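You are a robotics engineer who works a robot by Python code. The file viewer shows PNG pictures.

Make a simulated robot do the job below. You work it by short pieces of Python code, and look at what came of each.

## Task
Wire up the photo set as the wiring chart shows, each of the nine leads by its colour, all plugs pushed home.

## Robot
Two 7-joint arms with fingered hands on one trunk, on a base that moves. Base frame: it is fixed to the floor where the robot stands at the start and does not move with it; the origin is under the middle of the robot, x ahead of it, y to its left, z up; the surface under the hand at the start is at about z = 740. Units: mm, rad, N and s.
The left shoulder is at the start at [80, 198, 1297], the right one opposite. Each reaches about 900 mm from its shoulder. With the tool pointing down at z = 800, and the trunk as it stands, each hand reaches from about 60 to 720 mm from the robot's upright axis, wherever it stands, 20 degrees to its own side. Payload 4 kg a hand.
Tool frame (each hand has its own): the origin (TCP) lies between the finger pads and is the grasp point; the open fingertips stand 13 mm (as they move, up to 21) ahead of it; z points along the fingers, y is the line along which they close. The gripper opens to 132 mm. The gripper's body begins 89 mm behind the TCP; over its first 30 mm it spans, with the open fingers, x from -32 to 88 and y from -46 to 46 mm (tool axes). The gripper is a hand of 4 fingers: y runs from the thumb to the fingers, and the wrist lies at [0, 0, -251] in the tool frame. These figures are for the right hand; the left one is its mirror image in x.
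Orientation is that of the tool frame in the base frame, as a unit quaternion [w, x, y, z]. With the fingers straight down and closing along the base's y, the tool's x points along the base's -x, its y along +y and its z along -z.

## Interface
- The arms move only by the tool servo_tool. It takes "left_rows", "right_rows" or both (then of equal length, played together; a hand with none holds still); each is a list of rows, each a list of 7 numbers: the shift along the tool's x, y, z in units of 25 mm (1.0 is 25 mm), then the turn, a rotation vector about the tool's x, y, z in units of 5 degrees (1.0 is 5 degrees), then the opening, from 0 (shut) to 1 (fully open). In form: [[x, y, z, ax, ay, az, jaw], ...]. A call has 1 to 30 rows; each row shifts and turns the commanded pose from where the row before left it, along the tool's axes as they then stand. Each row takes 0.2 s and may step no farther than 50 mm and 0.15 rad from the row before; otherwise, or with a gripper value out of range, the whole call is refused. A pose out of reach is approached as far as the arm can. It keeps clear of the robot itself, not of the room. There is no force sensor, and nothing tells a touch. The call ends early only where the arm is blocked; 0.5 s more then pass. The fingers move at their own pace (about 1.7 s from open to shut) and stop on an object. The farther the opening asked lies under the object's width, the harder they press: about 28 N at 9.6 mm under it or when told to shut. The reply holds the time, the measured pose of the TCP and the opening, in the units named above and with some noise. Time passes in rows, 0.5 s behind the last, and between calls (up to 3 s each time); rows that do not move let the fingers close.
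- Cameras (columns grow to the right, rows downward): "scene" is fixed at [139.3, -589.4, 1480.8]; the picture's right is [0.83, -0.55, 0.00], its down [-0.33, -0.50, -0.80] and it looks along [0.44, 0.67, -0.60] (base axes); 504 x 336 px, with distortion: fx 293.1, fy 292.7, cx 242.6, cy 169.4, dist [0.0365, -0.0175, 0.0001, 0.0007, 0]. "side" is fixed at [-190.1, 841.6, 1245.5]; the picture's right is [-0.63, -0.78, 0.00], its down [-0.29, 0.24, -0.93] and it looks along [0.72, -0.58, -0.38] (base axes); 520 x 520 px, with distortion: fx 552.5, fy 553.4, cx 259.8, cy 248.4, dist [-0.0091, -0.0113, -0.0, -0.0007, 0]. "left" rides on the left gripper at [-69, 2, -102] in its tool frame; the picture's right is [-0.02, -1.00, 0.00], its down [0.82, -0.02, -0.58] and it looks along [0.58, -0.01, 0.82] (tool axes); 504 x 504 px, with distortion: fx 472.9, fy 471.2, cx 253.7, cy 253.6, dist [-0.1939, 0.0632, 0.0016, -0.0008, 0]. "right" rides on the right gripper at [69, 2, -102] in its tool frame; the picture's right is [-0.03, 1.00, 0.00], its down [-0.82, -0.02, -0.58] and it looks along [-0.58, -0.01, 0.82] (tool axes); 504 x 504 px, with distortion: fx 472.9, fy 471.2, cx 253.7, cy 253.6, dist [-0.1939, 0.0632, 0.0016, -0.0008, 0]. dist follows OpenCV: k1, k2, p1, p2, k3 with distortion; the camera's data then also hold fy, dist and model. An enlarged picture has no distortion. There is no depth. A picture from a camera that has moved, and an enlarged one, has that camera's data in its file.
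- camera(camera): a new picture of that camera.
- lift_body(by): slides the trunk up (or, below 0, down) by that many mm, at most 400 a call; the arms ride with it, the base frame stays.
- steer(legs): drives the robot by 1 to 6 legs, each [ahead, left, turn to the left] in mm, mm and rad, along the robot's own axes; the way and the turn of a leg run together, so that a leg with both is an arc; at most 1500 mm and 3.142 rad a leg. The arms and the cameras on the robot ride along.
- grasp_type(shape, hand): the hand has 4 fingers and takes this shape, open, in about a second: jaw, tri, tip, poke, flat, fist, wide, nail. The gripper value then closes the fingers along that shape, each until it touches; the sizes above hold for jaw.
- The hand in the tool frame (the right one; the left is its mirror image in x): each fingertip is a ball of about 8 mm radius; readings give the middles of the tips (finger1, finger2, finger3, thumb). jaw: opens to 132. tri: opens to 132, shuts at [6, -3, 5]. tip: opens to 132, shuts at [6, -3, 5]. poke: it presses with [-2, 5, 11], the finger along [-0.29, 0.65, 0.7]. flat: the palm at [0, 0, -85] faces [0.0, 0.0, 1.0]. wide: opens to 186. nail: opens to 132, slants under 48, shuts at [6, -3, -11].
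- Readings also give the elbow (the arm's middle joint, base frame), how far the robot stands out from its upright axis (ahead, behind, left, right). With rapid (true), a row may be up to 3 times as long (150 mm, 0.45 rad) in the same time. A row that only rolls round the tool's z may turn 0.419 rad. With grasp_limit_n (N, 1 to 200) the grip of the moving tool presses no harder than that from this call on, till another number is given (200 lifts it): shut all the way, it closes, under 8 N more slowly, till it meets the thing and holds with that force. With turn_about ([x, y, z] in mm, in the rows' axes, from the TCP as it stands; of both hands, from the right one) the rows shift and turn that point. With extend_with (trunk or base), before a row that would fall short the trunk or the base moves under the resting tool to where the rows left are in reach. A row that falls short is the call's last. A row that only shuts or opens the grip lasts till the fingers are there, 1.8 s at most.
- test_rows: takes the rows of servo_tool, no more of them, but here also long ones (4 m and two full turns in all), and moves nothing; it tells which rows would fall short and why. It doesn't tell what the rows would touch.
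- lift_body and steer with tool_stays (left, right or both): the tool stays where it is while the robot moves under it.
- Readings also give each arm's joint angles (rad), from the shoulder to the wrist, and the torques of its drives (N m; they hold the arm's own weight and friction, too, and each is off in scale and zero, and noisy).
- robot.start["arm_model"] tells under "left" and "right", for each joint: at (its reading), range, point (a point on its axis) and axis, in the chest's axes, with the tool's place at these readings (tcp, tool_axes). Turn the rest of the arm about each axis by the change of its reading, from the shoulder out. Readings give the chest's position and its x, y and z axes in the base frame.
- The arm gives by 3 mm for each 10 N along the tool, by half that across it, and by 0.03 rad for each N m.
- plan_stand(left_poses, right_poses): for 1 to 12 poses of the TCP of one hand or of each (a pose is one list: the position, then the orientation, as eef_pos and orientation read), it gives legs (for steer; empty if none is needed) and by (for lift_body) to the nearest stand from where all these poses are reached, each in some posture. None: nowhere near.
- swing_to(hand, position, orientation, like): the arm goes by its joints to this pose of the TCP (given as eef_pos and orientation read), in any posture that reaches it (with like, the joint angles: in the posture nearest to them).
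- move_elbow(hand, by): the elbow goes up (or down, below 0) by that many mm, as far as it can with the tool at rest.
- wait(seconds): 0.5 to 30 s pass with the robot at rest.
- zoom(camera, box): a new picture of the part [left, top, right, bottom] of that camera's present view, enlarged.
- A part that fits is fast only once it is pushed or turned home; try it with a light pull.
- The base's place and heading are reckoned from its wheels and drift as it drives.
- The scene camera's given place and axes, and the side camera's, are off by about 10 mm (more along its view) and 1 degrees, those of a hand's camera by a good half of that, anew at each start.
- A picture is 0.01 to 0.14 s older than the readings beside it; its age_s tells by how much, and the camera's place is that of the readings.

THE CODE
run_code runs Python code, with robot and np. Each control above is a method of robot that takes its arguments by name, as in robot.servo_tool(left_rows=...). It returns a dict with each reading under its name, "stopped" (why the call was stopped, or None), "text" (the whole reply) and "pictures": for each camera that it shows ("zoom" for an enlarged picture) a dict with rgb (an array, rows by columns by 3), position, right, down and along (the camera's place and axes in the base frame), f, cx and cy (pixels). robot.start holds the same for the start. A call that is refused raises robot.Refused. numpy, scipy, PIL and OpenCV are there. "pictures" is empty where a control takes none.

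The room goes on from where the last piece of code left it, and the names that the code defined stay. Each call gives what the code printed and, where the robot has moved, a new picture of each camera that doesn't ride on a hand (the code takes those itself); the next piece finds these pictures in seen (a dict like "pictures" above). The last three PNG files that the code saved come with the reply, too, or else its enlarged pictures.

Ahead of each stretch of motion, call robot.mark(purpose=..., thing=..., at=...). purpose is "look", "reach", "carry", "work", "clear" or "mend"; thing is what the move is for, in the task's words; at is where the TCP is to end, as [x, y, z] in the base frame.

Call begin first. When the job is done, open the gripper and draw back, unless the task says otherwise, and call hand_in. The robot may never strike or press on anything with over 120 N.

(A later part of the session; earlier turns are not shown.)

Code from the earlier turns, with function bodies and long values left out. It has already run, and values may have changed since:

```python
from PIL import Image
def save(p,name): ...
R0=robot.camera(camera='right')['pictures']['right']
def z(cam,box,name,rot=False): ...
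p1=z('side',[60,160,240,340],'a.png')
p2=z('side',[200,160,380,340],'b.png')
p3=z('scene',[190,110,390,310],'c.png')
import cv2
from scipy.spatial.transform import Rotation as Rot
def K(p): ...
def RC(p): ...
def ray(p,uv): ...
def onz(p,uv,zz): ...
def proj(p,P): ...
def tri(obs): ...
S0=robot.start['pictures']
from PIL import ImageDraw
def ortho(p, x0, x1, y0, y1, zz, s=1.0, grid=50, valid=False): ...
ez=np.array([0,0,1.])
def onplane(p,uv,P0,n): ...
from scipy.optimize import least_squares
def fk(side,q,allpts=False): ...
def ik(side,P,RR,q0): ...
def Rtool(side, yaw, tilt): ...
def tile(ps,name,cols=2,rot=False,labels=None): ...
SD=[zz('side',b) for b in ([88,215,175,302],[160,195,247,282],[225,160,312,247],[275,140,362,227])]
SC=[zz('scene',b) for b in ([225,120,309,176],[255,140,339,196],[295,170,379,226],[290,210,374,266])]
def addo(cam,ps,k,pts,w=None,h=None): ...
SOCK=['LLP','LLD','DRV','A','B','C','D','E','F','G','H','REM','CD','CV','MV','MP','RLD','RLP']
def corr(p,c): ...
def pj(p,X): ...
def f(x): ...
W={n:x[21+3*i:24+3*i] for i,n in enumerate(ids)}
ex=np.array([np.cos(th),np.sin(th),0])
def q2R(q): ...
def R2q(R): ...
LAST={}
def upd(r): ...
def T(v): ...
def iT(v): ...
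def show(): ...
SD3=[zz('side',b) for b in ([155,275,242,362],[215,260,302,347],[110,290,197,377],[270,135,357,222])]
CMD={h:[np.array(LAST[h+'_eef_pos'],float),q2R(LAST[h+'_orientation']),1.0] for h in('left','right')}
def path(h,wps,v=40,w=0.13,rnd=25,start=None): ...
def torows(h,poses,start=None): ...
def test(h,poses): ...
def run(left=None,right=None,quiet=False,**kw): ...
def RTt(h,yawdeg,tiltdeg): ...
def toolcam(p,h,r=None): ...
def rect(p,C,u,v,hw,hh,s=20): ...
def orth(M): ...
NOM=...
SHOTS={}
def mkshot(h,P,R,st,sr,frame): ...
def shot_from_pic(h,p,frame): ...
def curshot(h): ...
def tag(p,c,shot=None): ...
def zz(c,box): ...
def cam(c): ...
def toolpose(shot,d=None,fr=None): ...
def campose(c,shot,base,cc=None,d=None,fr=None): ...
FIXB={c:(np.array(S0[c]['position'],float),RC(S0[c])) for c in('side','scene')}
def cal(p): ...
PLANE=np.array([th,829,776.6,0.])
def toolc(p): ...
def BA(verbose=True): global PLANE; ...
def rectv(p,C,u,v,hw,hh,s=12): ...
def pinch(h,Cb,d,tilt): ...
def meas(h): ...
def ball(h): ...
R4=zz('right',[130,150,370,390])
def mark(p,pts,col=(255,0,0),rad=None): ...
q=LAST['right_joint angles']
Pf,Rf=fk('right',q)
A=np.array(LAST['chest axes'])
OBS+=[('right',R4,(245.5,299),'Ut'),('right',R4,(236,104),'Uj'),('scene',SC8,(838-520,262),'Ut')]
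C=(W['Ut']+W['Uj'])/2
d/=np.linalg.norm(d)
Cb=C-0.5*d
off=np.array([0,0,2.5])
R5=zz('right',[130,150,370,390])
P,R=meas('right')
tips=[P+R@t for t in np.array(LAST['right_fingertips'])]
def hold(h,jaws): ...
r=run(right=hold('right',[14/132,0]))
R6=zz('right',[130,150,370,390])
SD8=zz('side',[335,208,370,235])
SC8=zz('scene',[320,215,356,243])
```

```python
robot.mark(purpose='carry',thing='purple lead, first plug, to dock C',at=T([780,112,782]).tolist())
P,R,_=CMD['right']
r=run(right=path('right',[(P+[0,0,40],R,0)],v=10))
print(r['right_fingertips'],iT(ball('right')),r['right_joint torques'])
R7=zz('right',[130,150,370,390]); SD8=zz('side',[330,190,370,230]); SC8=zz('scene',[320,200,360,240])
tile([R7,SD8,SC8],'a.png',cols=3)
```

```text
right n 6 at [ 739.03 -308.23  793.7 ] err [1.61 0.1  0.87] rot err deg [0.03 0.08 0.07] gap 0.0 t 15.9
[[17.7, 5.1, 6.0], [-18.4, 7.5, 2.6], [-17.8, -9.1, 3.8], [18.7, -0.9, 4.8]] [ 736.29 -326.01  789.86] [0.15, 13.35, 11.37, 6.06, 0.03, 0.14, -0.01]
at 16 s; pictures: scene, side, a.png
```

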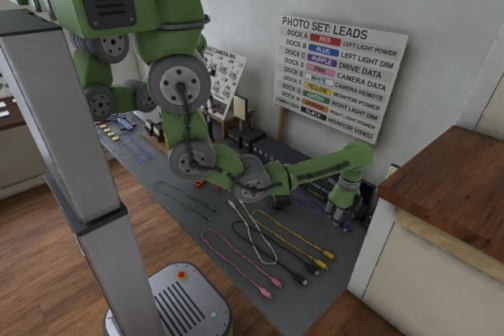

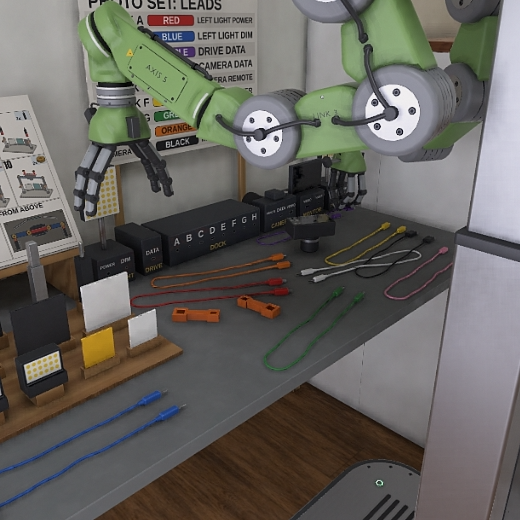

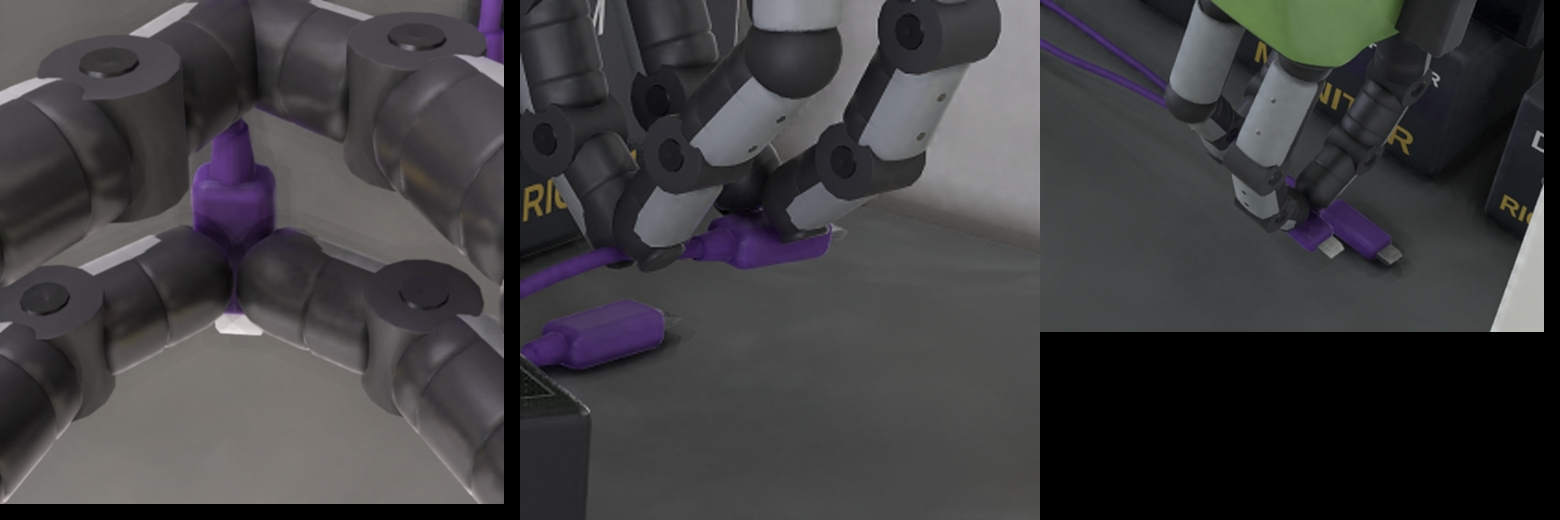

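```python
R8=zz('right',[195,245,295,345]); SD8=zz('side',[338,198,360,220]); SC8=zz('scene',[331,217,351,237]); R9=zz('right',[195,190,295,290])
tile([R8,R9,SD8,SC8],'a.png')
print(SD8['f'],SC8['f'],SC8['rgb'].shape)
```

```text
8314.4 4589.4 (332, 504, 3)
at 18 s; pictures: a.png
```

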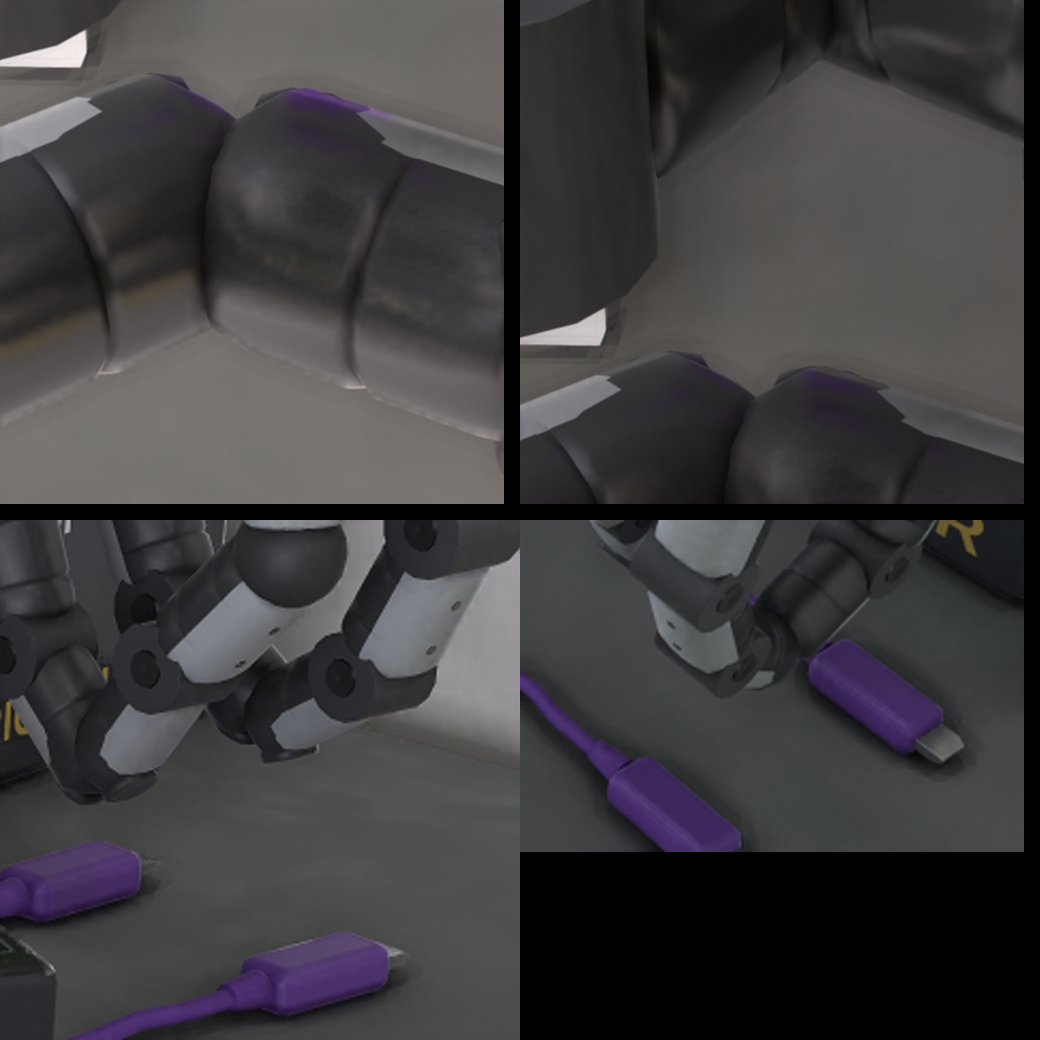

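```python
robot.mark(purpose='mend',thing='purple lead, first plug',at=T([722,-305,740]).tolist())
R=RTt('right',-96,0)
r=run(right=path('right',[(T([722,-300,828]),R,20/132)],v=25))
r=upd(robot.grasp_type(shape='nail',hand='right')); CMD['right'][2]=1
r=run(right=path('right',[(T([722,-300,822]),R,40/132,1.2),(T([722,-302,775]),R,24/132,12)],v=25))
print(r['right_fingertips'],r['right_joint torques'])
R3=cam('right'); SD8=zz('side',[330,195,374,239]); SC8=zz('scene',[315,205,359,245])
tile([R3,SD8,SC8],'a.png',cols=3)
```

```text
right n 2 at [ 720.87 -298.51  830.1 ] err [-1.13  1.49  2.1 ] rot err deg [-0.25 -0.05 -0.36] gap 19.7 t 18.6
right n 11 at [ 721.54 -300.7   775.4 ] err [-0.46  1.3   0.4 ] rot err deg [-0.04  0.41 -0.28] gap 23.3 t 22.5
[[18.0, 16.8, -12.0], [-17.7, 16.6, -11.8], [-18.0, -16.8, -11.7], [18.7, -20.7, -10.9]] [0.27, 11.13, 11.71, 6.68, -0.04, -0.01, -0.02]
at 23 s; pictures: scene, side, a.png
```

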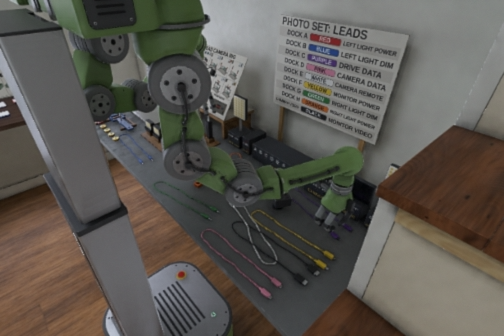

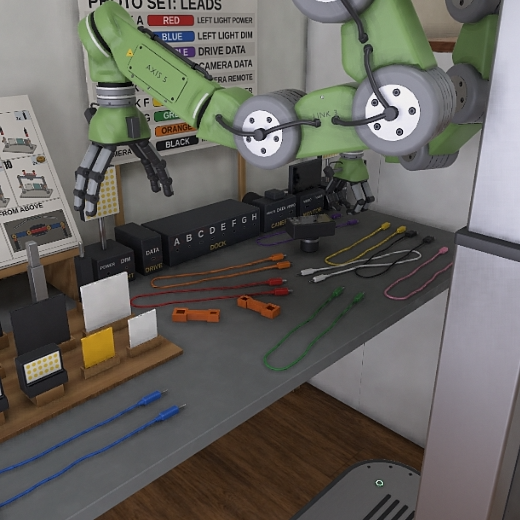

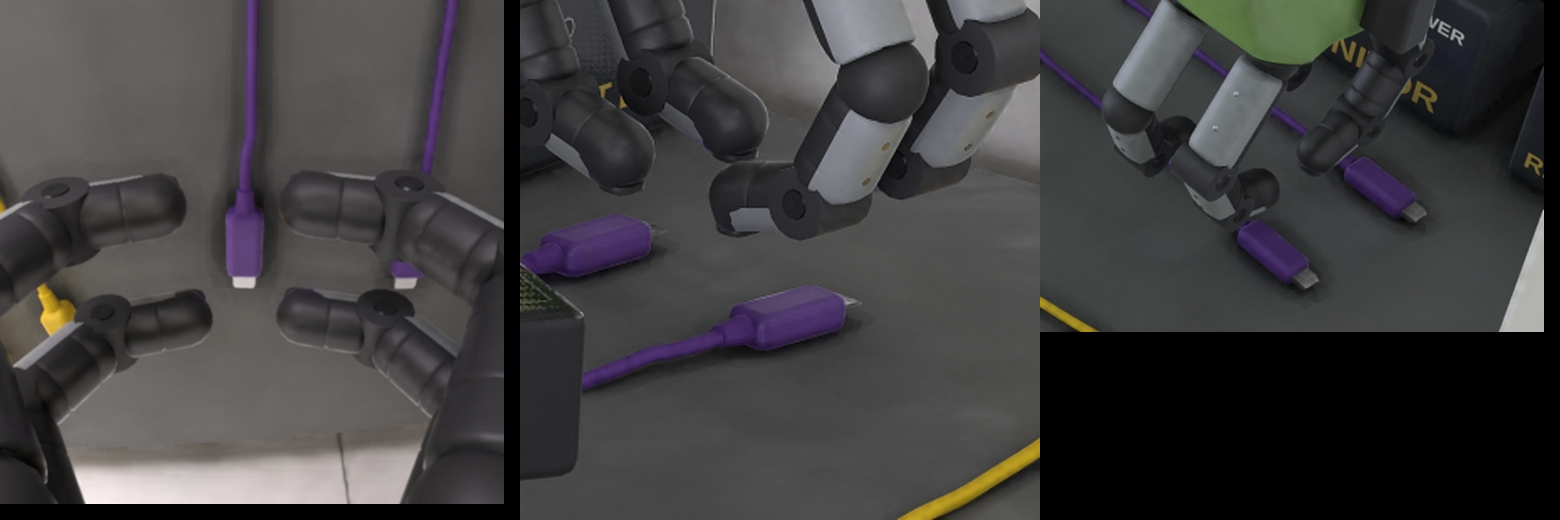

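```python
from scipy.spatial import ConvexHull
from scipy.ndimage import map_coordinates,gaussian_filter
# plug frame: origin at the middle of the body's front face, x along the plug, z up
PD={'usb':dict(L=26.,Wd=13.,H=9.,r=2.5,ml=7.,mw=8.4,mh=2.6,round=False),
    'hdmi':dict(L=26.,Wd=21.,H=11.,r=2.5,ml=10.,mw=14.,mh=4.5,round=False),
    'barrel':dict(L=26.,Wd=14.,H=14.,r=3.,ml=10.,mw=5.5,mh=5.5,round=True),
    'jack':dict(L=26.,Wd=11.,H=11.,r=2.5,ml=14.,mw=3.5,mh=3.5,round=True)}
KIND=dict(purple='usb',pink='usb',black='hdmi',red='barrel',orange='barrel',yellow='barrel',blue='jack',green='jack',white='jack')
_s=np.array([[np.cos(a)*np.cos(b),np.sin(a)*np.cos(b),np.sin(b)] for b in np.radians(np.arange(-90,91,15)) for a in np.radians(np.arange(0,360,15))])
def model(D):
    r=D['r']; cs=np.array([[x,y,z_] for x in(-r,-D['L']+r) for y in(-D['Wd']/2+r,D['Wd']/2-r) for z_ in(-D['H']/2+r,D['H']/2-r)])
    body=np.concatenate([c+r*_s[(_s*np.sign(c-[-D['L']/2,0,0])>-1e-6).all(1)] for c in cs])
    a=np.radians(np.arange(0,360,15)); ch=0.8
    if D['round']:
        ring=lambda x,rr:np.c_[np.full(24,x),rr*np.cos(a),rr*np.sin(a)]
        met=np.r_[ring(0,D['mw']/2),ring(D['ml']-1.2,D['mw']/2),ring(D['ml'],D['mw']/2-ch)]
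    else:
        ring=lambda x,w,h:np.array([[x,sy*w/2,sz*h/2] for sy in(-1,1) for sz in(-1,1)])
        met=np.r_[ring(0,D['mw'],D['mh']),ring(D['ml']-1.2,D['mw'],D['mh']),ring(D['ml'],D['mw']-1.4,D['mh']-1.4)]
    rel=np.r_[np.c_[np.full(24,-D['L']),3.5*np.cos(a),3.5*np.sin(a)],np.c_[np.full(24,-D['L']-9),2.6*np.cos(a),2.6*np.sin(a)]]
    return body,met,rel
def pjs(q,X):
    c=(X-q['position'])@RC(q).T; return np.c_[q['f']*c[:,0]/c[:,2]+q['cx'],q['f']*c[:,1]/c[:,2]+q['cy']]
def overlay(p,D,P,R,extra=None,dots=None):
    q=cal(p); im=Image.fromarray(np.asarray(p['rgb']).astype(np.uint8)); Dr=ImageDraw.Draw(im,'RGBA')
    for part in model(D):
        uv=pjs(q,P+part@R.T); h=ConvexHull(uv).vertices; Dr.line([tuple(u) for u in uv[np.r_[h,h[0]]]],fill=(0,255,0,170))
    for X in (extra or []):
        u,v=pjs(q,np.array([X]))[0]; Dr.line([u-6,v,u+6,v],fill=(255,0,0,255)); Dr.line([u,v-6,u,v+6],fill=(255,0,0,255))
    for u,v in (dots if dots is not None else []): Dr.ellipse([u-1,v-1,u+1,v+1],fill=(255,255,0,255))
    return np.array(im)
def inside(uvh,pts,m=0):
    h=ConvexHull(uvh); return (pts@h.equations[:,:2].T+h.equations[:,2]).max(1)<m
def fingerocc(q,h,pts,Xp):
    P,R=meas(h); ft=np.array(LAST[h+'_fingertips']); v=np.atleast_2d(ray(q,pts)); occ=np.zeros(len(pts),bool); dp=np.linalg.norm(Xp-q['position'],axis=1)
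    nail=LAST[h+'_shape']=='nail'
    for k,t in enumerate(ft):
        sg=1 if k<2 else -1; j=t+([0,sg*19,-9] if nail else [0,sg*14,-16]); j2=j+([0,sg*14,-25] if nail else [0,sg*11,-28]); j3=np.array([t[0],sg*30,-85])
        for a,b,r0,r1 in((t,j,8.8,10),(j,j,14,14),(j,j2,11,12),(j2,j3,14,14)):
            for s_ in np.linspace(0,1,7):
                c=P+R@(a+(b-a)*s_)-q['position']; al=v@c; occ|=(np.sqrt(np.maximum(c@c-al**2,0))<r0+(r1-r0)*s_)&(al<dp+6)
    return occ
def edges(p,D,P,R,rng_mm,h=None,parts=(0,1)):
    q=cal(p); M=model(D); U=[pjs(q,P+m@R.T) for m in M]; ppm=q['f']/np.linalg.norm(P-q['position'])
    key='_lab'
    if key not in p: p[key]=gaussian_filter(cv2.cvtColor(np.asarray(p['rgb']).astype(np.uint8),cv2.COLOR_RGB2LAB).astype(float),(1.2,1.2,0))
    lab=p[key]; out=[]
    for k in parts:
        hv=ConvexHull(U[k]).vertices; A=U[k][hv]; B=np.roll(A,-1,0); XA=M[k][hv]; XB=np.roll(XA,-1,0); ln=np.linalg.norm(B-A,axis=1); cum=np.r_[0,np.cumsum(ln)]
        ss=np.arange(0,cum[-1],ppm*(0.6 if k==0 else 0.3)); i=np.searchsorted(cum,ss,'right')-1; fr=((ss-cum[i])/ln[i])[:,None]
        uv=A[i]+(B[i]-A[i])*fr; X=XA[i]+(XB[i]-XA[i])*fr; tn=(B[i]-A[i])/ln[i][:,None]; nn=np.c_[tn[:,1],-tn[:,0]]
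        ok=np.ones(len(uv),bool); front=(q['position']-P)@R[:,0]>0
        if k==1: ok&=~inside(U[0],uv,0.3*ppm) & (X[:,0]>0.3)
        if k==0:
            ok&=~inside(U[2],uv,0.5*ppm)
            if front: ok&=~inside(U[1],uv,0.3*ppm)
        if h: ok&=~fingerocc(q,h,uv,P+X@R.T)
        H_,W_=lab.shape[:2]; ok&=(uv[:,0]>5)&(uv[:,0]<W_-5)&(uv[:,1]>5)&(uv[:,1]<H_-5)
        ts=np.arange(-max(rng_mm*ppm,3),max(rng_mm*ppm,3)+.1,0.5)
        for a,n,x in zip(uv[ok],nn[ok],X[ok]):
            pr=np.array([map_coordinates(lab[...,c],[a[1]+ts*n[1],a[0]+ts*n[0]],order=1,mode='nearest') for c in range(3)])
            if k==0 and D.get('chroma',True): sig=np.hypot(pr[1]-128,pr[2]-128)*1.5+0.3*pr[0]
            elif k==0: sig=pr[0]*D.get('pol',1)
            else: sig=pr[0]
            g=-np.gradient(sig)*2
            if k==1: g=np.maximum(g,-0.6*g)
            j=np.argmax(g)
            if g[j]>1.5 and 0<j<len(ts)-1: out.append((x,a+ts[j]*n,n,ppm,min(g[j]/5,1)))
    return q,out
def fitplug(pics,D,P,R,dof,prior=None,h=None,rngs=(2.5,1.5,0.8,0.5),parts=(0,1),free=()):
    """dof: sigmas for (x,y,z,roll,pitch,yaw) in the plug frame, mm and deg"""
    P0,R0=P.copy(),R.copy(); x=np.zeros(6); sg=np.array(dof,float); D=dict(D)
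    pose=lambda x:(P0+R0@x[:3],R0@Rot.from_rotvec(np.radians(x[3:6])).as_matrix())
    for rg in rngs:
        P,R=pose(x); E=[edges(p,D,P,R,rg,h,parts) for p in pics]
        arr=[(q,[np.array(c) for c in zip(*e)]) for q,e in E if e]
        def f(y):
            P,R=pose(y*sg); r=[((pjs(q,P+X@R.T)-uv)*n).sum(1)/np.maximum(0.25*ppm,1.5)*w for q,(X,uv,n,ppm,w) in arr]
            return np.concatenate(r)
        def g(y):
            r=f(y); return np.r_[np.sign(r)*np.sqrt(np.log1p(r**2))*0.7,y]
        s=least_squares(g,x/sg); x=s.x*sg
    P,R=pose(x); cov=np.sqrt(np.diag(np.linalg.inv(s.jac.T@s.jac)))*sg
    print('fit d',x,'sd',cov,'n',[len(e) for q,e in E],'medres',np.median(np.abs(f(s.x))).round(2))
    return P,R,[overlay(p,D,P,R,dots=[e_[1] for e_ in e]) for p,(q,e) in zip(pics,E)]
def Rplug(d):
    d=np.array([d[0],d[1],0.]); d/=np.linalg.norm(d); return np.c_[d,np.cross(ez,d),ez]
def TABLE(): return 740+PLANE[3]
def zoomon(c,X,half_mm):
    q=cal(tag(dict(S0[c]) if c in FIXB else cam(c),c,curshot(c) if c in NOM else None)); u,v=proj(q,X); hp=half_mm*q['f']/np.linalg.norm(X-q['position'])
    return zz(c,[u-hp,v-hp,u+hp,v+hp])
def ontable(p,kind,tipuv,junuv):
    D=PD[kind]; zc=TABLE()+D['H']/2; a=onz(cal(p),tipuv,zc); b=onz(cal(p),junuv,zc); R=Rplug(a-b); 
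    return (a+b)/2+R[:,0]*(D['L']+9-D['ml'])/2,R
Pp,Rp=ontable(R3,'usb',(244.5,288),(245,190))
pz=zoomon('right',Pp-12*Rp[:,0],28)
Pp,Rp,ims=fitplug([pz,SD8,SC8][:1],PD['usb'],Pp,Rp,[5,5,.01,.01,.01,5],h='right')
print(iT(Pp),np.degrees(np.arctan2(*iT(Rp[:,0])[[1,0]])))
tile(ims+[overlay(p,PD['usb'],Pp,Rp) for p in(SD8,SC8)],'a.png',cols=3)
```

```text
fit d [-0.27 -0.15  0.   -0.    0.   -0.29] sd [0.07 0.05 0.01 0.01 0.01 0.22] n [152] medres 0.12
[ 715.97 -335.58  744.05] -98.60343854158279
at 23 s; pictures: a.png
```

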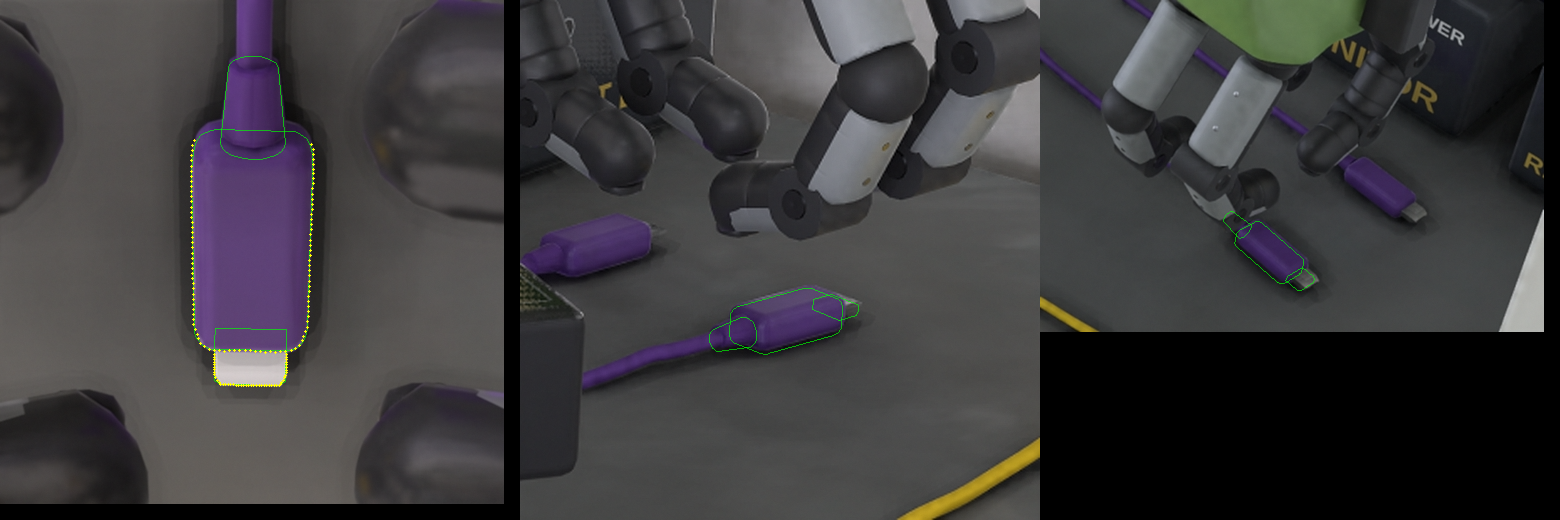

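```python
PD['usb']['L']=27.
def FPT(h): return np.array([-18 if h=='right' else 18,0,-11.6 if LAST[h+'_shape']=='nail' else 4.7])
def pinch(h,Cb,d,tilt):
    R=Rtool(h,np.arctan2(d[1],d[0]),np.radians(tilt)); return np.array(Cb)-R@FPT(h),R
def offs(h):
    P,R=meas(h); return P-CMD[h][0],R@CMD[h][1].T
def aim(h,P,R,o=None):
    dP,dR=o or offs(h); return P-dP,dR.T@R
Cb=Pp-14.5*Rp[:,0]; Cb[2]=748.0
P,R=aim('right',*pinch('right',Cb,Rp[:,0],0))
r=run(right=path('right',[(P+[0,0,12],R,24/132,15),(P,R,24/132,6)]))
print(r['right_fingertips'],iT(ball('right')),iT(Cb),r['right_joint torques'])
a=zz('right',[130,190,370,430]); b=zz('side',[335,208,370,235])
r=run(right=hold('right',[0]),grasp_limit_n=6)
print(r['right_fingertips'],iT(ball('right')),r['right_joint torques'])
R6=zz('right',[130,190,370,430]); SD8=zz('side',[335,208,370,235]); SC8=zz('scene',[320,215,356,243])
tile([a,b,R6,SD8,SC8],'a.png',cols=3)
```

```text
right n 6 at [ 721.09 -302.96  736.8 ] err [-0.2   1.79  0.8 ] rot err deg [-0.06  0.25 -0.23] gap 22.9 t 24.0
[[18.2, 19.0, -11.0], [-19.0, 18.5, -10.5], [-18.0, -19.8, -10.8], [17.6, -20.3, -11.3]] [ 717.67 -321.16  747.45] [ 718.14 -321.24  748.  ] [-0.6, 11.56, 10.3, 6.45, 0.18, 0.03, 0.07]
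right n 1 at [ 721.31 -302.79  737.2 ] err [0.02 1.96 1.2 ] rot err deg [-0.15  0.18 -0.23] gap 9.1 t 24.9
[[18.0, 11.2, -11.4], [-17.4, 12.6, -10.7], [-17.4, -13.3, -10.1], [17.5, -11.3, -11.3]] [ 718.34 -319.92  747.62] [-0.02, 10.52, 10.05, 6.29, 0.05, -0.03, -0.02]
at 25 s; pictures: scene, side, a.png
```

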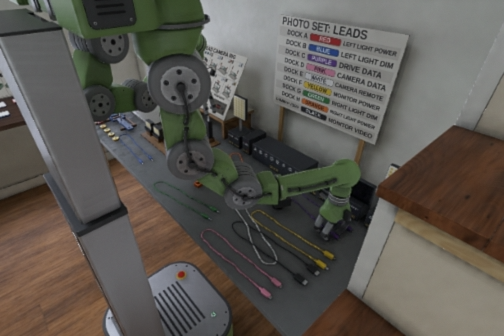

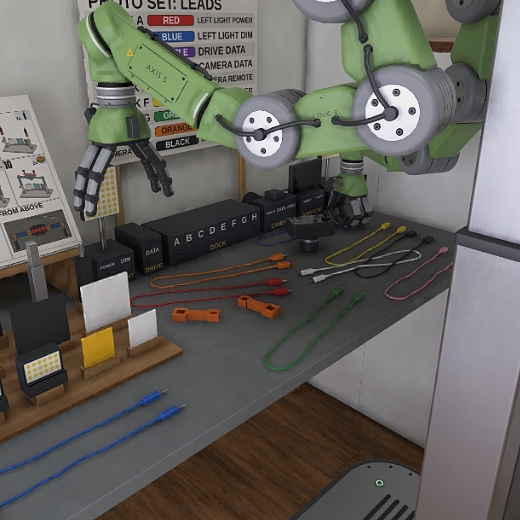

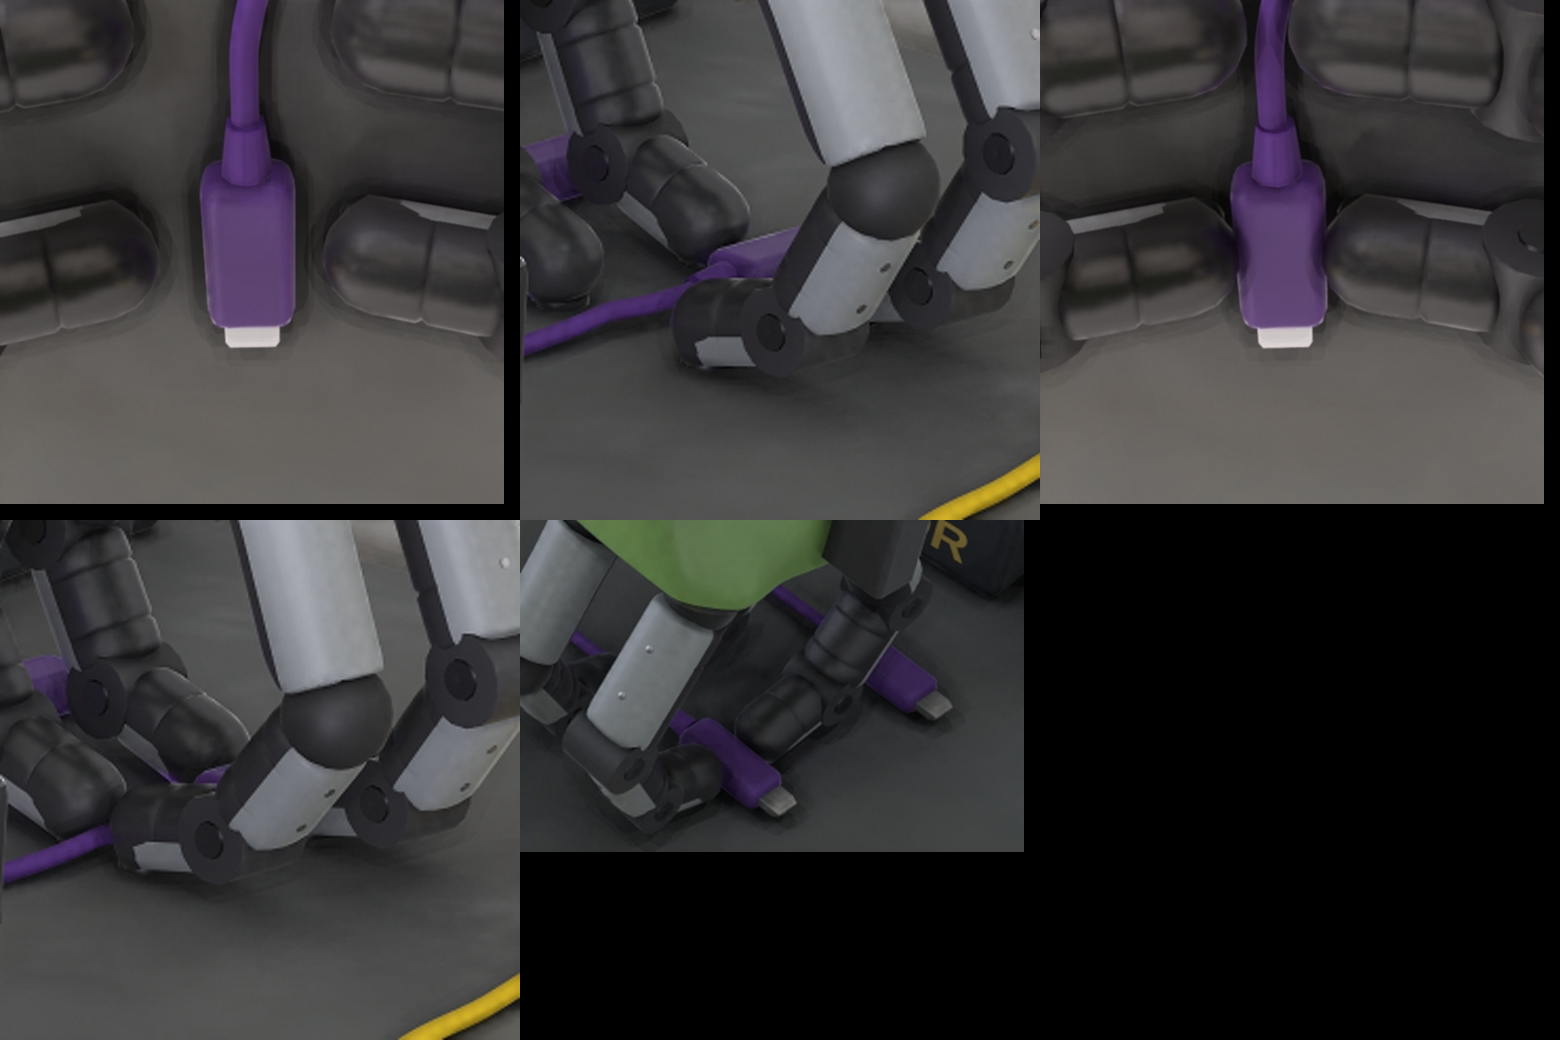

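```python
robot.mark(purpose='carry',thing='purple lead, first plug, to dock C',at=T([780,112,765]).tolist())
def intool(h,P,R):
    Pt,Rt=meas(h); return Rt.T@(P-Pt),Rt.T@R
def fromtool(h,p,r):
    Pt,Rt=meas(h); return Pt+Rt@p,Rt@r
Pp,Rp,ims=fitplug([R6],PD['usb'],Pp,Rp,[3,3,.01,.01,.01,5],h='right')
G=intool('right',Pp,Rp); print('in tool',G[0],G[1])
P,R,_=CMD['right']
r=run(right=path('right',[(P+[0,0,24],R,0)],v=8))
print(r['right_fingertips'],iT(ball('right')),r['right_joint torques'])
R7=zz('right',[130,190,370,430]); SD8=zz('side',[335,200,370,235]); SC8=zz('scene',[320,210,356,238])
Pq,Rq=fromtool('right',*G)
tile([overlay(p,PD['usb'],Pq,Rq) for p in (R7,SD8,SC8)],'a.png',cols=3)
```

```text
fit d [ 0.8  -0.07  0.   -0.   -0.    0.38] sd [0.08 0.06 0.01 0.01 0.01 0.24] n [114] medres 0.21
in tool [-34.04  -0.44  -6.81] [[-1.    0.01 -0.  ]
 [ 0.01  1.    0.  ]
 [ 0.    0.   -1.  ]]
right n 5 at [ 721.04 -303.46  760.9 ] err [-0.25  1.29  0.9 ] rot err deg [-0.08  0.09 -0.23] gap 2.0 t 26.6
[[18.0, 6.0, -9.6], [-17.6, 12.1, -11.6], [-17.7, -11.1, -10.3], [17.8, -8.1, -10.0]] [ 718.85 -320.98  771.85] [0.13, 11.98, 11.08, 6.38, -0.05, 0.18, -0.06]
at 27 s; pictures: scene, side, a.png
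```

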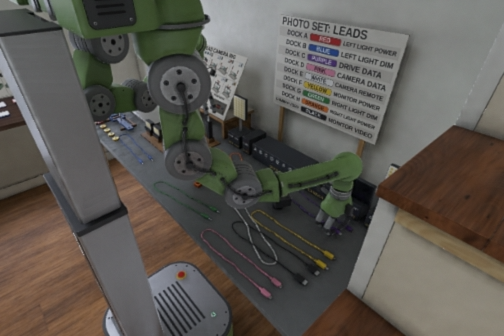

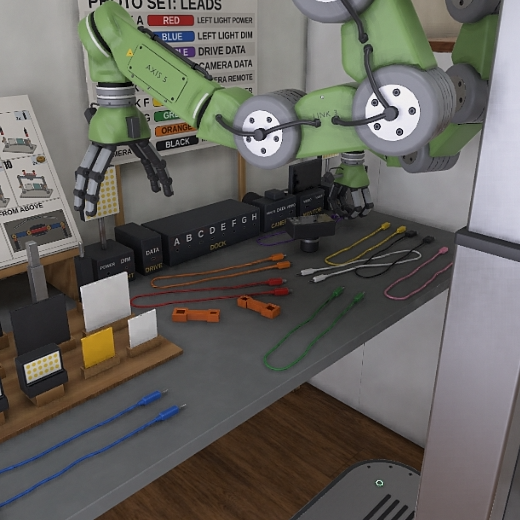

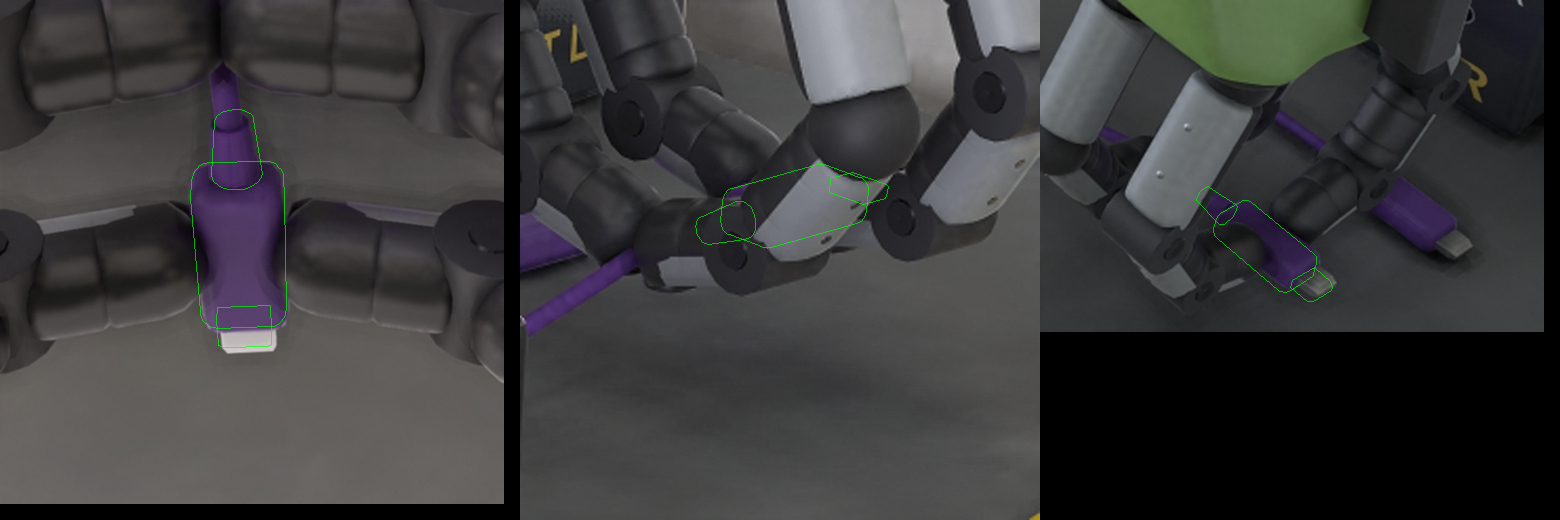

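```python
R8=zz('right',[130,190,370,430]); SD9=zz('side',[335,200,370,235]); SC9=zz('scene',[320,210,356,238])
tile([overlay(p,PD['usb'],Pq,Rq) for p in (R8,SD9,SC9)],'a.png',cols=3)
```

```text
at 30 s; pictures: a.png
```

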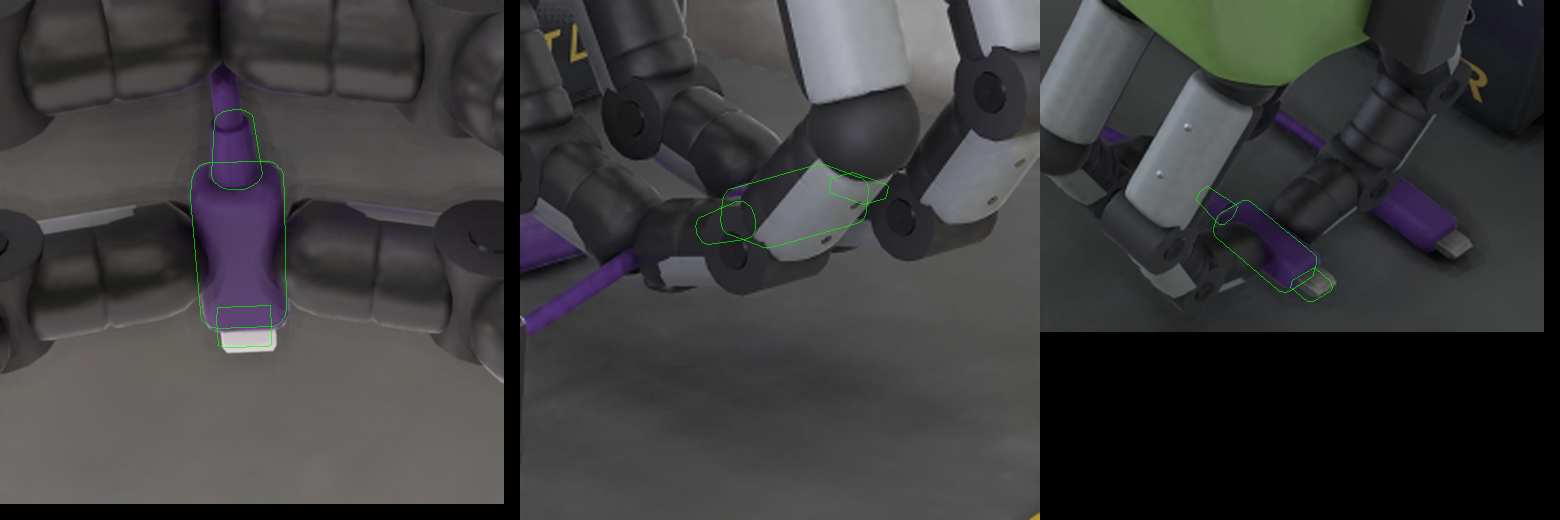

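```python
tag(p2,'side'); tag(p1,'side'); tag(p3,'scene')
def t2(*o):
    X,res=tri([(cal(p),uv) for p,uv in o]); return iT(X),np.round(res,1)
print('cc far-left',t2((p2,(246,169)),(R0,(296,394))),'near-left',t2((p2,(272,194)),(R0,(317,356))),'near-right',t2((p2,(391,180)),(R0,(200,328))),'far-right',t2((p2,(360,156)),(R0,(183,367))))
print('lens',iT(onz(cal(p2),(316,259),740)))
print('screen BL',t2((SD3[3],(654-520,877-520)),(SC[2],(254,441-332))),'screen TL',t2((SD3[3],(653-520,706-520)),(SC[2],(271,334-332))))
for n,p,uv in(('dock top',SD[1],(580-520,258)),('drive top',SD[0],(322,153)),('LL top',SD[0],(55,272)),('cam top',SD[2],(232,785-520)),('mon top',SD3[3],(700-520,885-520)),('RL top',SD3[3],(872-520,828-520))): print(n,iT(onplane(cal(p),uv,W['C'],ex)))
for n in SOCK: print(n,iT(W[n]),end='; ')
```

```text
cc far-left (array([731.39, -65.43, 815.09]), array([0.1, 0.1])) near-left (array([685.22, -44.35, 811.98]), array([0.9, 0.9])) near-right (array([ 638.34, -135.75,  812.91]), array([1.3, 1.3])) far-right (array([ 686.34, -159.44,  813.41]), array([1.8, 1.8]))
lens [ 682.21 -100.09  740.  ]
screen BL (array([ 852.63, -228.04,  811.38]), array([0.2, 0.2])) screen TL (array([ 851.66, -223.29,  890.6 ]), array([0.8, 0.8]))
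dock top [830.9  195.79 809.54]
drive top [830.9  266.87 823.88]
LL top [830.9  371.65 811.31]
cam top [830.9  -94.92 819.93]
mon top [ 830.9  -234.4   811.28]
RL top [ 830.9  -358.49  812.52]
LLP [831.9  350.19 776.  ]; LLD [831.75 308.17 776.01]; DRV [831.5  242.22 776.01]; A [831.2  177.64 775.97]; B [831.16 143.59 775.92]; C [830.9  109.58 775.9 ]; D [830.91  75.47 775.87]; E [830.64  41.33 775.88]; F [830.5    7.27 775.86]; G [830.34 -26.79 776.02]; H [830.26 -60.95 775.96]; REM [ 829.99 -121.14  775.98]; CD [ 829.96 -159.34  776.01]; CV [ 829.81 -197.43  775.94]; MV [ 829.61 -264.82  775.98]; MP [ 829.35 -312.91  776.04]; RLD [ 829.02 -382.2   776.09]; RLP [ 828.87 -424.24  776.06];
at 30 s; pictures: none, as the robot has not moved
```

```python
Pq,Rq,ims=fitplug([R8],PD['usb'],Pq,Rq,[1,1,1,3,4,4],h='right',rngs=(1.2,0.8,0.5,0.5))
G=intool('right',Pq,Rq); print(G[0],np.degrees(Rot.from_matrix(np.diag([-1,1,-1])@G[1]).as_rotvec()))
def Rsock(): t_=PLANE[0]; return Rplug([np.cos(t_),np.sin(t_)])
def toolfor(G,Pw,Rw):
    R=Rw@G[1].T; return Pw-R@G[0],R
def pre(n,kind,G,gap,roll=0):
    Rw=Rsock()@Rot.from_rotvec([np.radians(roll),0,0]).as_matrix(); return toolfor(G,W[n]-Rw[:,0]*(PD[kind]['ml']+gap),Rw)
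P1,R1_=aim('right',*pre('C','usb',G,14))
wp=[(T([745,-290,815]),RTt('right',-95,0),0,25),(T([775,-220,825]),RTt('right',-90,0),0,30),(T([775,-20,825]),RTt('right',-85,0),0,30),(P1+T([-5,-10,25]),RTt('right',-10,0),0,30),(P1,R1_,0,15)]
ps=path('right',wp); print(len(ps)); test('right',ps)
r=run(right=ps); print(r['right_fingertips'])
Pq,Rq=fromtool('right',*G)
Ra=zoomon('right',Pq,36); Sa=zoomon('side',Pq,45); Ca=zoomon('scene',Pq,45)
tile([overlay(p,PD['usb'],Pq,Rq,[W['C']]) for p in (Ra,Sa,Ca)],'a.png',cols=3)
```

```text
fit d [ 0.12  0.43  0.66  0.11 -2.14  1.86] sd [0.5  0.07 0.48 1.48 0.68 0.28] n [104] medres 0.2
[-34.15  -0.01  -7.47] [-0.13 -2.06  2.19]
26
every row is in reach
right fingertips at the last pose, as now bent (base frame): [[742.0, 199.0, 779.0], [777.0, 207.0, 779.0], [779.0, 183.0, 779.0], [742.0, 185.0, 779.0]]
right n 26 at [776.5  112.58 769.6 ] err [0.71 2.74 0.83] rot err deg [ 0.12 -0.04 -0.12] gap 1.9 t 39.7
[[18.0, 6.0, -9.6], [-17.6, 12.1, -11.6], [-17.7, -11.1, -10.3], [17.8, -8.1, -10.0]]
at 40 s; pictures: scene, side, a.png
```

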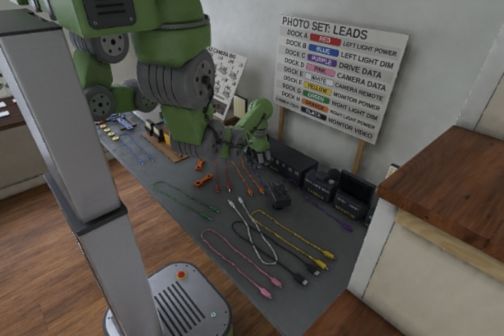

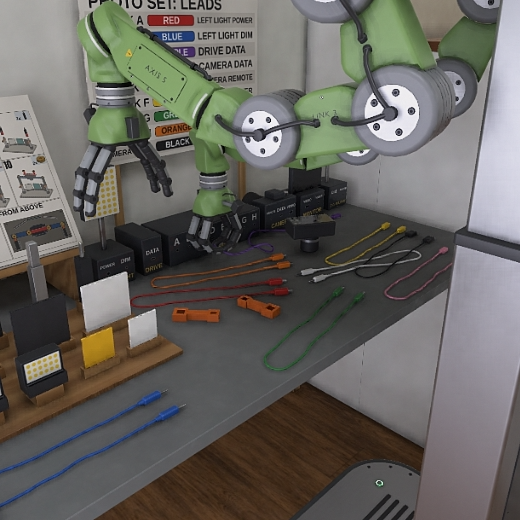

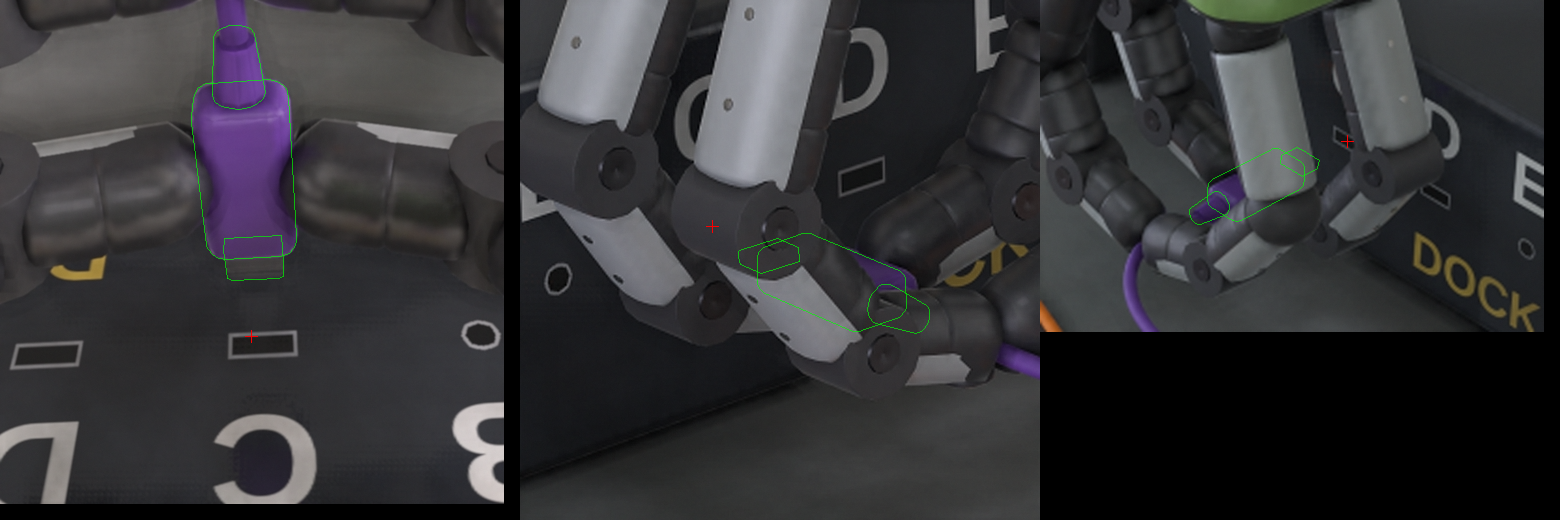

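```python
STYPE=dict(LLP='barrel',LLD='jack',DRV='usb',A='barrel',B='jack',C='usb',D='usb',E='jack',F='barrel',G='jack',H='barrel',REM='jack',CD='usb',CV='hdmi',MV='hdmi',MP='barrel',RLD='jack',RLP='barrel')
def templ(k,s=20):
    hw,hh=dict(barrel=(5,5),jack=(4,4),usb=(6.5,3.5),hdmi=(9.5,4.6))[k]
    A,B=np.meshgrid(np.arange(-int(hw*s),int(hw*s)+1)/s,np.arange(-int(hh*s),int(hh*s)+1)/s)
    d=dict(barrel=lambda:np.hypot(A,B)-3.6,jack=lambda:np.hypot(A,B)-2.58,usb=lambda:np.maximum(abs(A)-5.05,abs(B)-2.15),hdmi=lambda:np.maximum(abs(A)-7.88,abs(B)-3.1))[k]()
    return gaussian_filter(np.where(abs(d)<0.42,1.,np.where(d<0,0,0.25)),2).astype(np.float32)
def det(p,n,rng=4):
    q=cal(p); Rs=Rsock(); u,v=-Rs[:,1],-ez; t=templ(STYPE[n]); hw,hh=(t.shape[1]//2)/20+rng,(t.shape[0]//2)/20+rng
    g=rect(q,W[n],u,v,hw,hh).mean(2).astype(np.float32); m=cv2.matchTemplate(g,t,cv2.TM_CCOEFF_NORMED)
    i,j=np.unravel_index(np.argmax(m),m.shape); a,b=(j-(m.shape[1]-1)/2)/20,(i-(m.shape[0]-1)/2)/20
    return pjs(q,np.array([W[n]+a*u+b*v]))[0],float(m.max()),(-a,-b)
def seesock(c,names,thr=0.75,half=13,add=True):
    full=cal(cam(c)); got=[]
    for n in names:
        X=W[n]; v=RC(full)@(X-full['position'])
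        if v[2]<50 or abs(v[0]/v[2])>0.6 or abs(v[1]/v[2])>0.6: continue
        u,v_=proj(full,X); H_,W_=full['rgb'].shape[:2]
        if not(12<u<W_-12 and 12<v_<H_-12): continue
        hp=max(half*full['f']/np.linalg.norm(X-full['position']),42); p=zz(c,[u-hp,v_-hp,u+hp,v_+hp])
        uv,sc_,dd=det(p,n); got.append(f'{n}:{sc_:.2f}({dd[0]:.1f},{dd[1]:.1f})')
        if sc_>thr and add: p['rgb']=None; OBS.append((c,p,tuple(uv),n))
    print(c,'sockets score(dy,dz):',' '.join(got))
seesock('right',SOCK)
BA()
def yawpitch(R): 
    e=Rot.from_matrix(Rsock().T@R).as_euler('ZYX',degrees=True); return dict(yaw=round(e[0],1),nosedown=round(e[1],1),roll=round(e[2],1))
def shotpose(h): return toolpose(curshot(h))
def rel(n,kind,P,R):
    Rs=Rsock(); tip=P+R[:,0]*PD[kind]['ml']; print('tip rel',n,Rs.T@(tip-W[n]),'face rel',Rs.T@(P-W[n]),yawpitch(R))
Pt,Rt=shotpose('right'); Pq,Rq=Pt+Rt@G[0],Rt@G[1]; rel('C','usb',Pq,Rq)
Rb=zoomon('right',Pq-12*Rq[:,0],26)
Pq,Rq,ims=fitplug([Rb],PD['usb'],Pq,Rq,[1,1,1,3,4,4],h='right',rngs=(1.2,0.8,0.5,0.5)); rel('C','usb',Pq,Rq)
print(SHOTS[curshot('right')]['d'])
tile(ims+[zoomon('right',Pq+5*Rq[:,0],14)],'a.png')
```

```text
right sockets score(dy,dz): A:0.18(-2.4,3.8) B:0.94(1.8,1.6) C:0.94(1.8,1.7) D:0.95(1.8,1.7) E:0.13(3.9,-1.1)
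rms 0.42 plane 5.97 [830.52 777.11   0.09] sd [0.68 0.94 0.83] FR {0: array([ 1.  , -0.25,  0.19])}
side [ 0.44 -0.05  0.26] [-1.61 -9.53  3.41] sd [0.12 0.13 0.1 ] [2.97 2.69 3.08]
scene [-0.87 -0.96 -0.84] [  1.8    7.51 -21.48] sd [0.15 0.15 0.14] [3.   3.34 2.3 ]
right [-0.23 -0.5   0.02] [  1.18   1.42 -11.65] sd [0.1  0.11 0.11] [0.52 0.57 0.8 ]
left [0.33 0.02 0.38] [-2.43  3.04 -0.74] sd [0.32 0.27 0.26] [2.36 2.51 2.62]
worst [('scene', None, 'CV', 1.0), ('scene', None, 'Ut', 1.0), ('scene', None, 'g1', 1.0), ('side', None, 'MV', 1.0), ('right', 0, 'Uj', 0.9)] tool [ 0.01  0.37  0.26 -0.02 -0.09  0.71]
tip rel C [-13.08  -0.16  -1.53] face rel [-20.08  -0.17  -1.55] {'yaw': np.float64(0.1), 'nosedown': np.float64(-0.1), 'roll': np.float64(0.2)}
fit d [-0.98  0.02  0.55  0.23  0.81  0.02] sd [0.47 0.07 0.48 1.37 0.63 0.25] n [106] medres 0.23
tip rel C [-14.06  -0.14  -1.08] face rel [-21.06  -0.15  -1.  ] {'yaw': np.float64(0.1), 'nosedown': np.float64(0.7), 'roll': np.float64(0.4)}
[-0.    0.   -0.   -0.   -0.25 -0.34]
at 40 s; pictures: a.png
```

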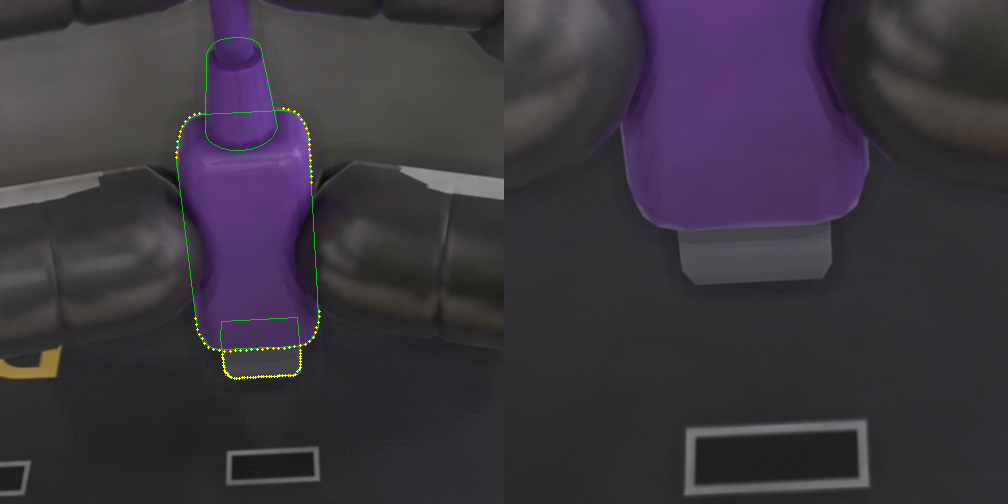

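```python
def intool(h,P,R):
    Pt,Rt=shotpose(h); return Rt.T@(P-Pt),Rt.T@R
def fromtool(h,p,r):
    Pt,Rt=shotpose(h); return Pt+Rt@p,Rt@r
def offs(h):
    P,R=shotpose(h); return P-CMD[h][0],R@CMD[h][1].T
def yawpitch(R): 
    e=Rot.from_matrix(Rsock().T@R).as_euler('ZYX',degrees=True); return 'yaw %.1f nosedown %.1f roll %.1f'%tuple(e)
G=intool('right',Pq,Rq)
robot.mark(purpose='work',thing='purple plug into dock C',at=pre('C','usb',G,-7)[0].tolist())
P1,R1_=aim('right',*pre('C','usb',G,2))
r=run(right=path('right',[(P1,R1_,0,5)]))
seesock('right',['B','C','D']); BA(False)
Pq,Rq=fromtool('right',*G); rel('C','usb',Pq,Rq)
Rb=zoomon('right',Pq-12*Rq[:,0],26)
Pq,Rq,ims=fitplug([Rb],PD['usb'],Pq,Rq,[.5,1,.5,3,3,4],h='right',rngs=(0.8,0.5,0.5)); rel('C','usb',Pq,Rq)
tile(ims+[zoomon('right',Pq+5*Rq[:,0],14),overlay(zoomon('scene',Pq,25),PD['usb'],Pq,Rq,[W['C']])],'a.png',cols=3)
```

```text
right n 5 at [787.61 111.08 768.8 ] err [-0.33  1.11 -0.55] rot err deg [-0.3   0.04  0.01] gap 1.9 t 41.0
right sockets score(dy,dz): B:0.36(-1.5,-1.6) C:0.82(-1.7,-1.6) D:0.76(-1.9,-1.6)
tip rel C [-2.21  0.39 -0.31] face rel [-9.21  0.37 -0.3 ] yaw 0.2 nosedown 0.0 roll -0.4
fit d [-0.03 -0.07  0.11 -0.05  0.3   0.01] sd [0.31 0.09 0.31 1.35 0.53 0.31] n [104] medres 0.21
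tip rel C [-2.24  0.32 -0.23] face rel [-9.24  0.3  -0.19] yaw 0.2 nosedown 0.3 roll -0.5
at 41 s; pictures: scene, side, a.png
```

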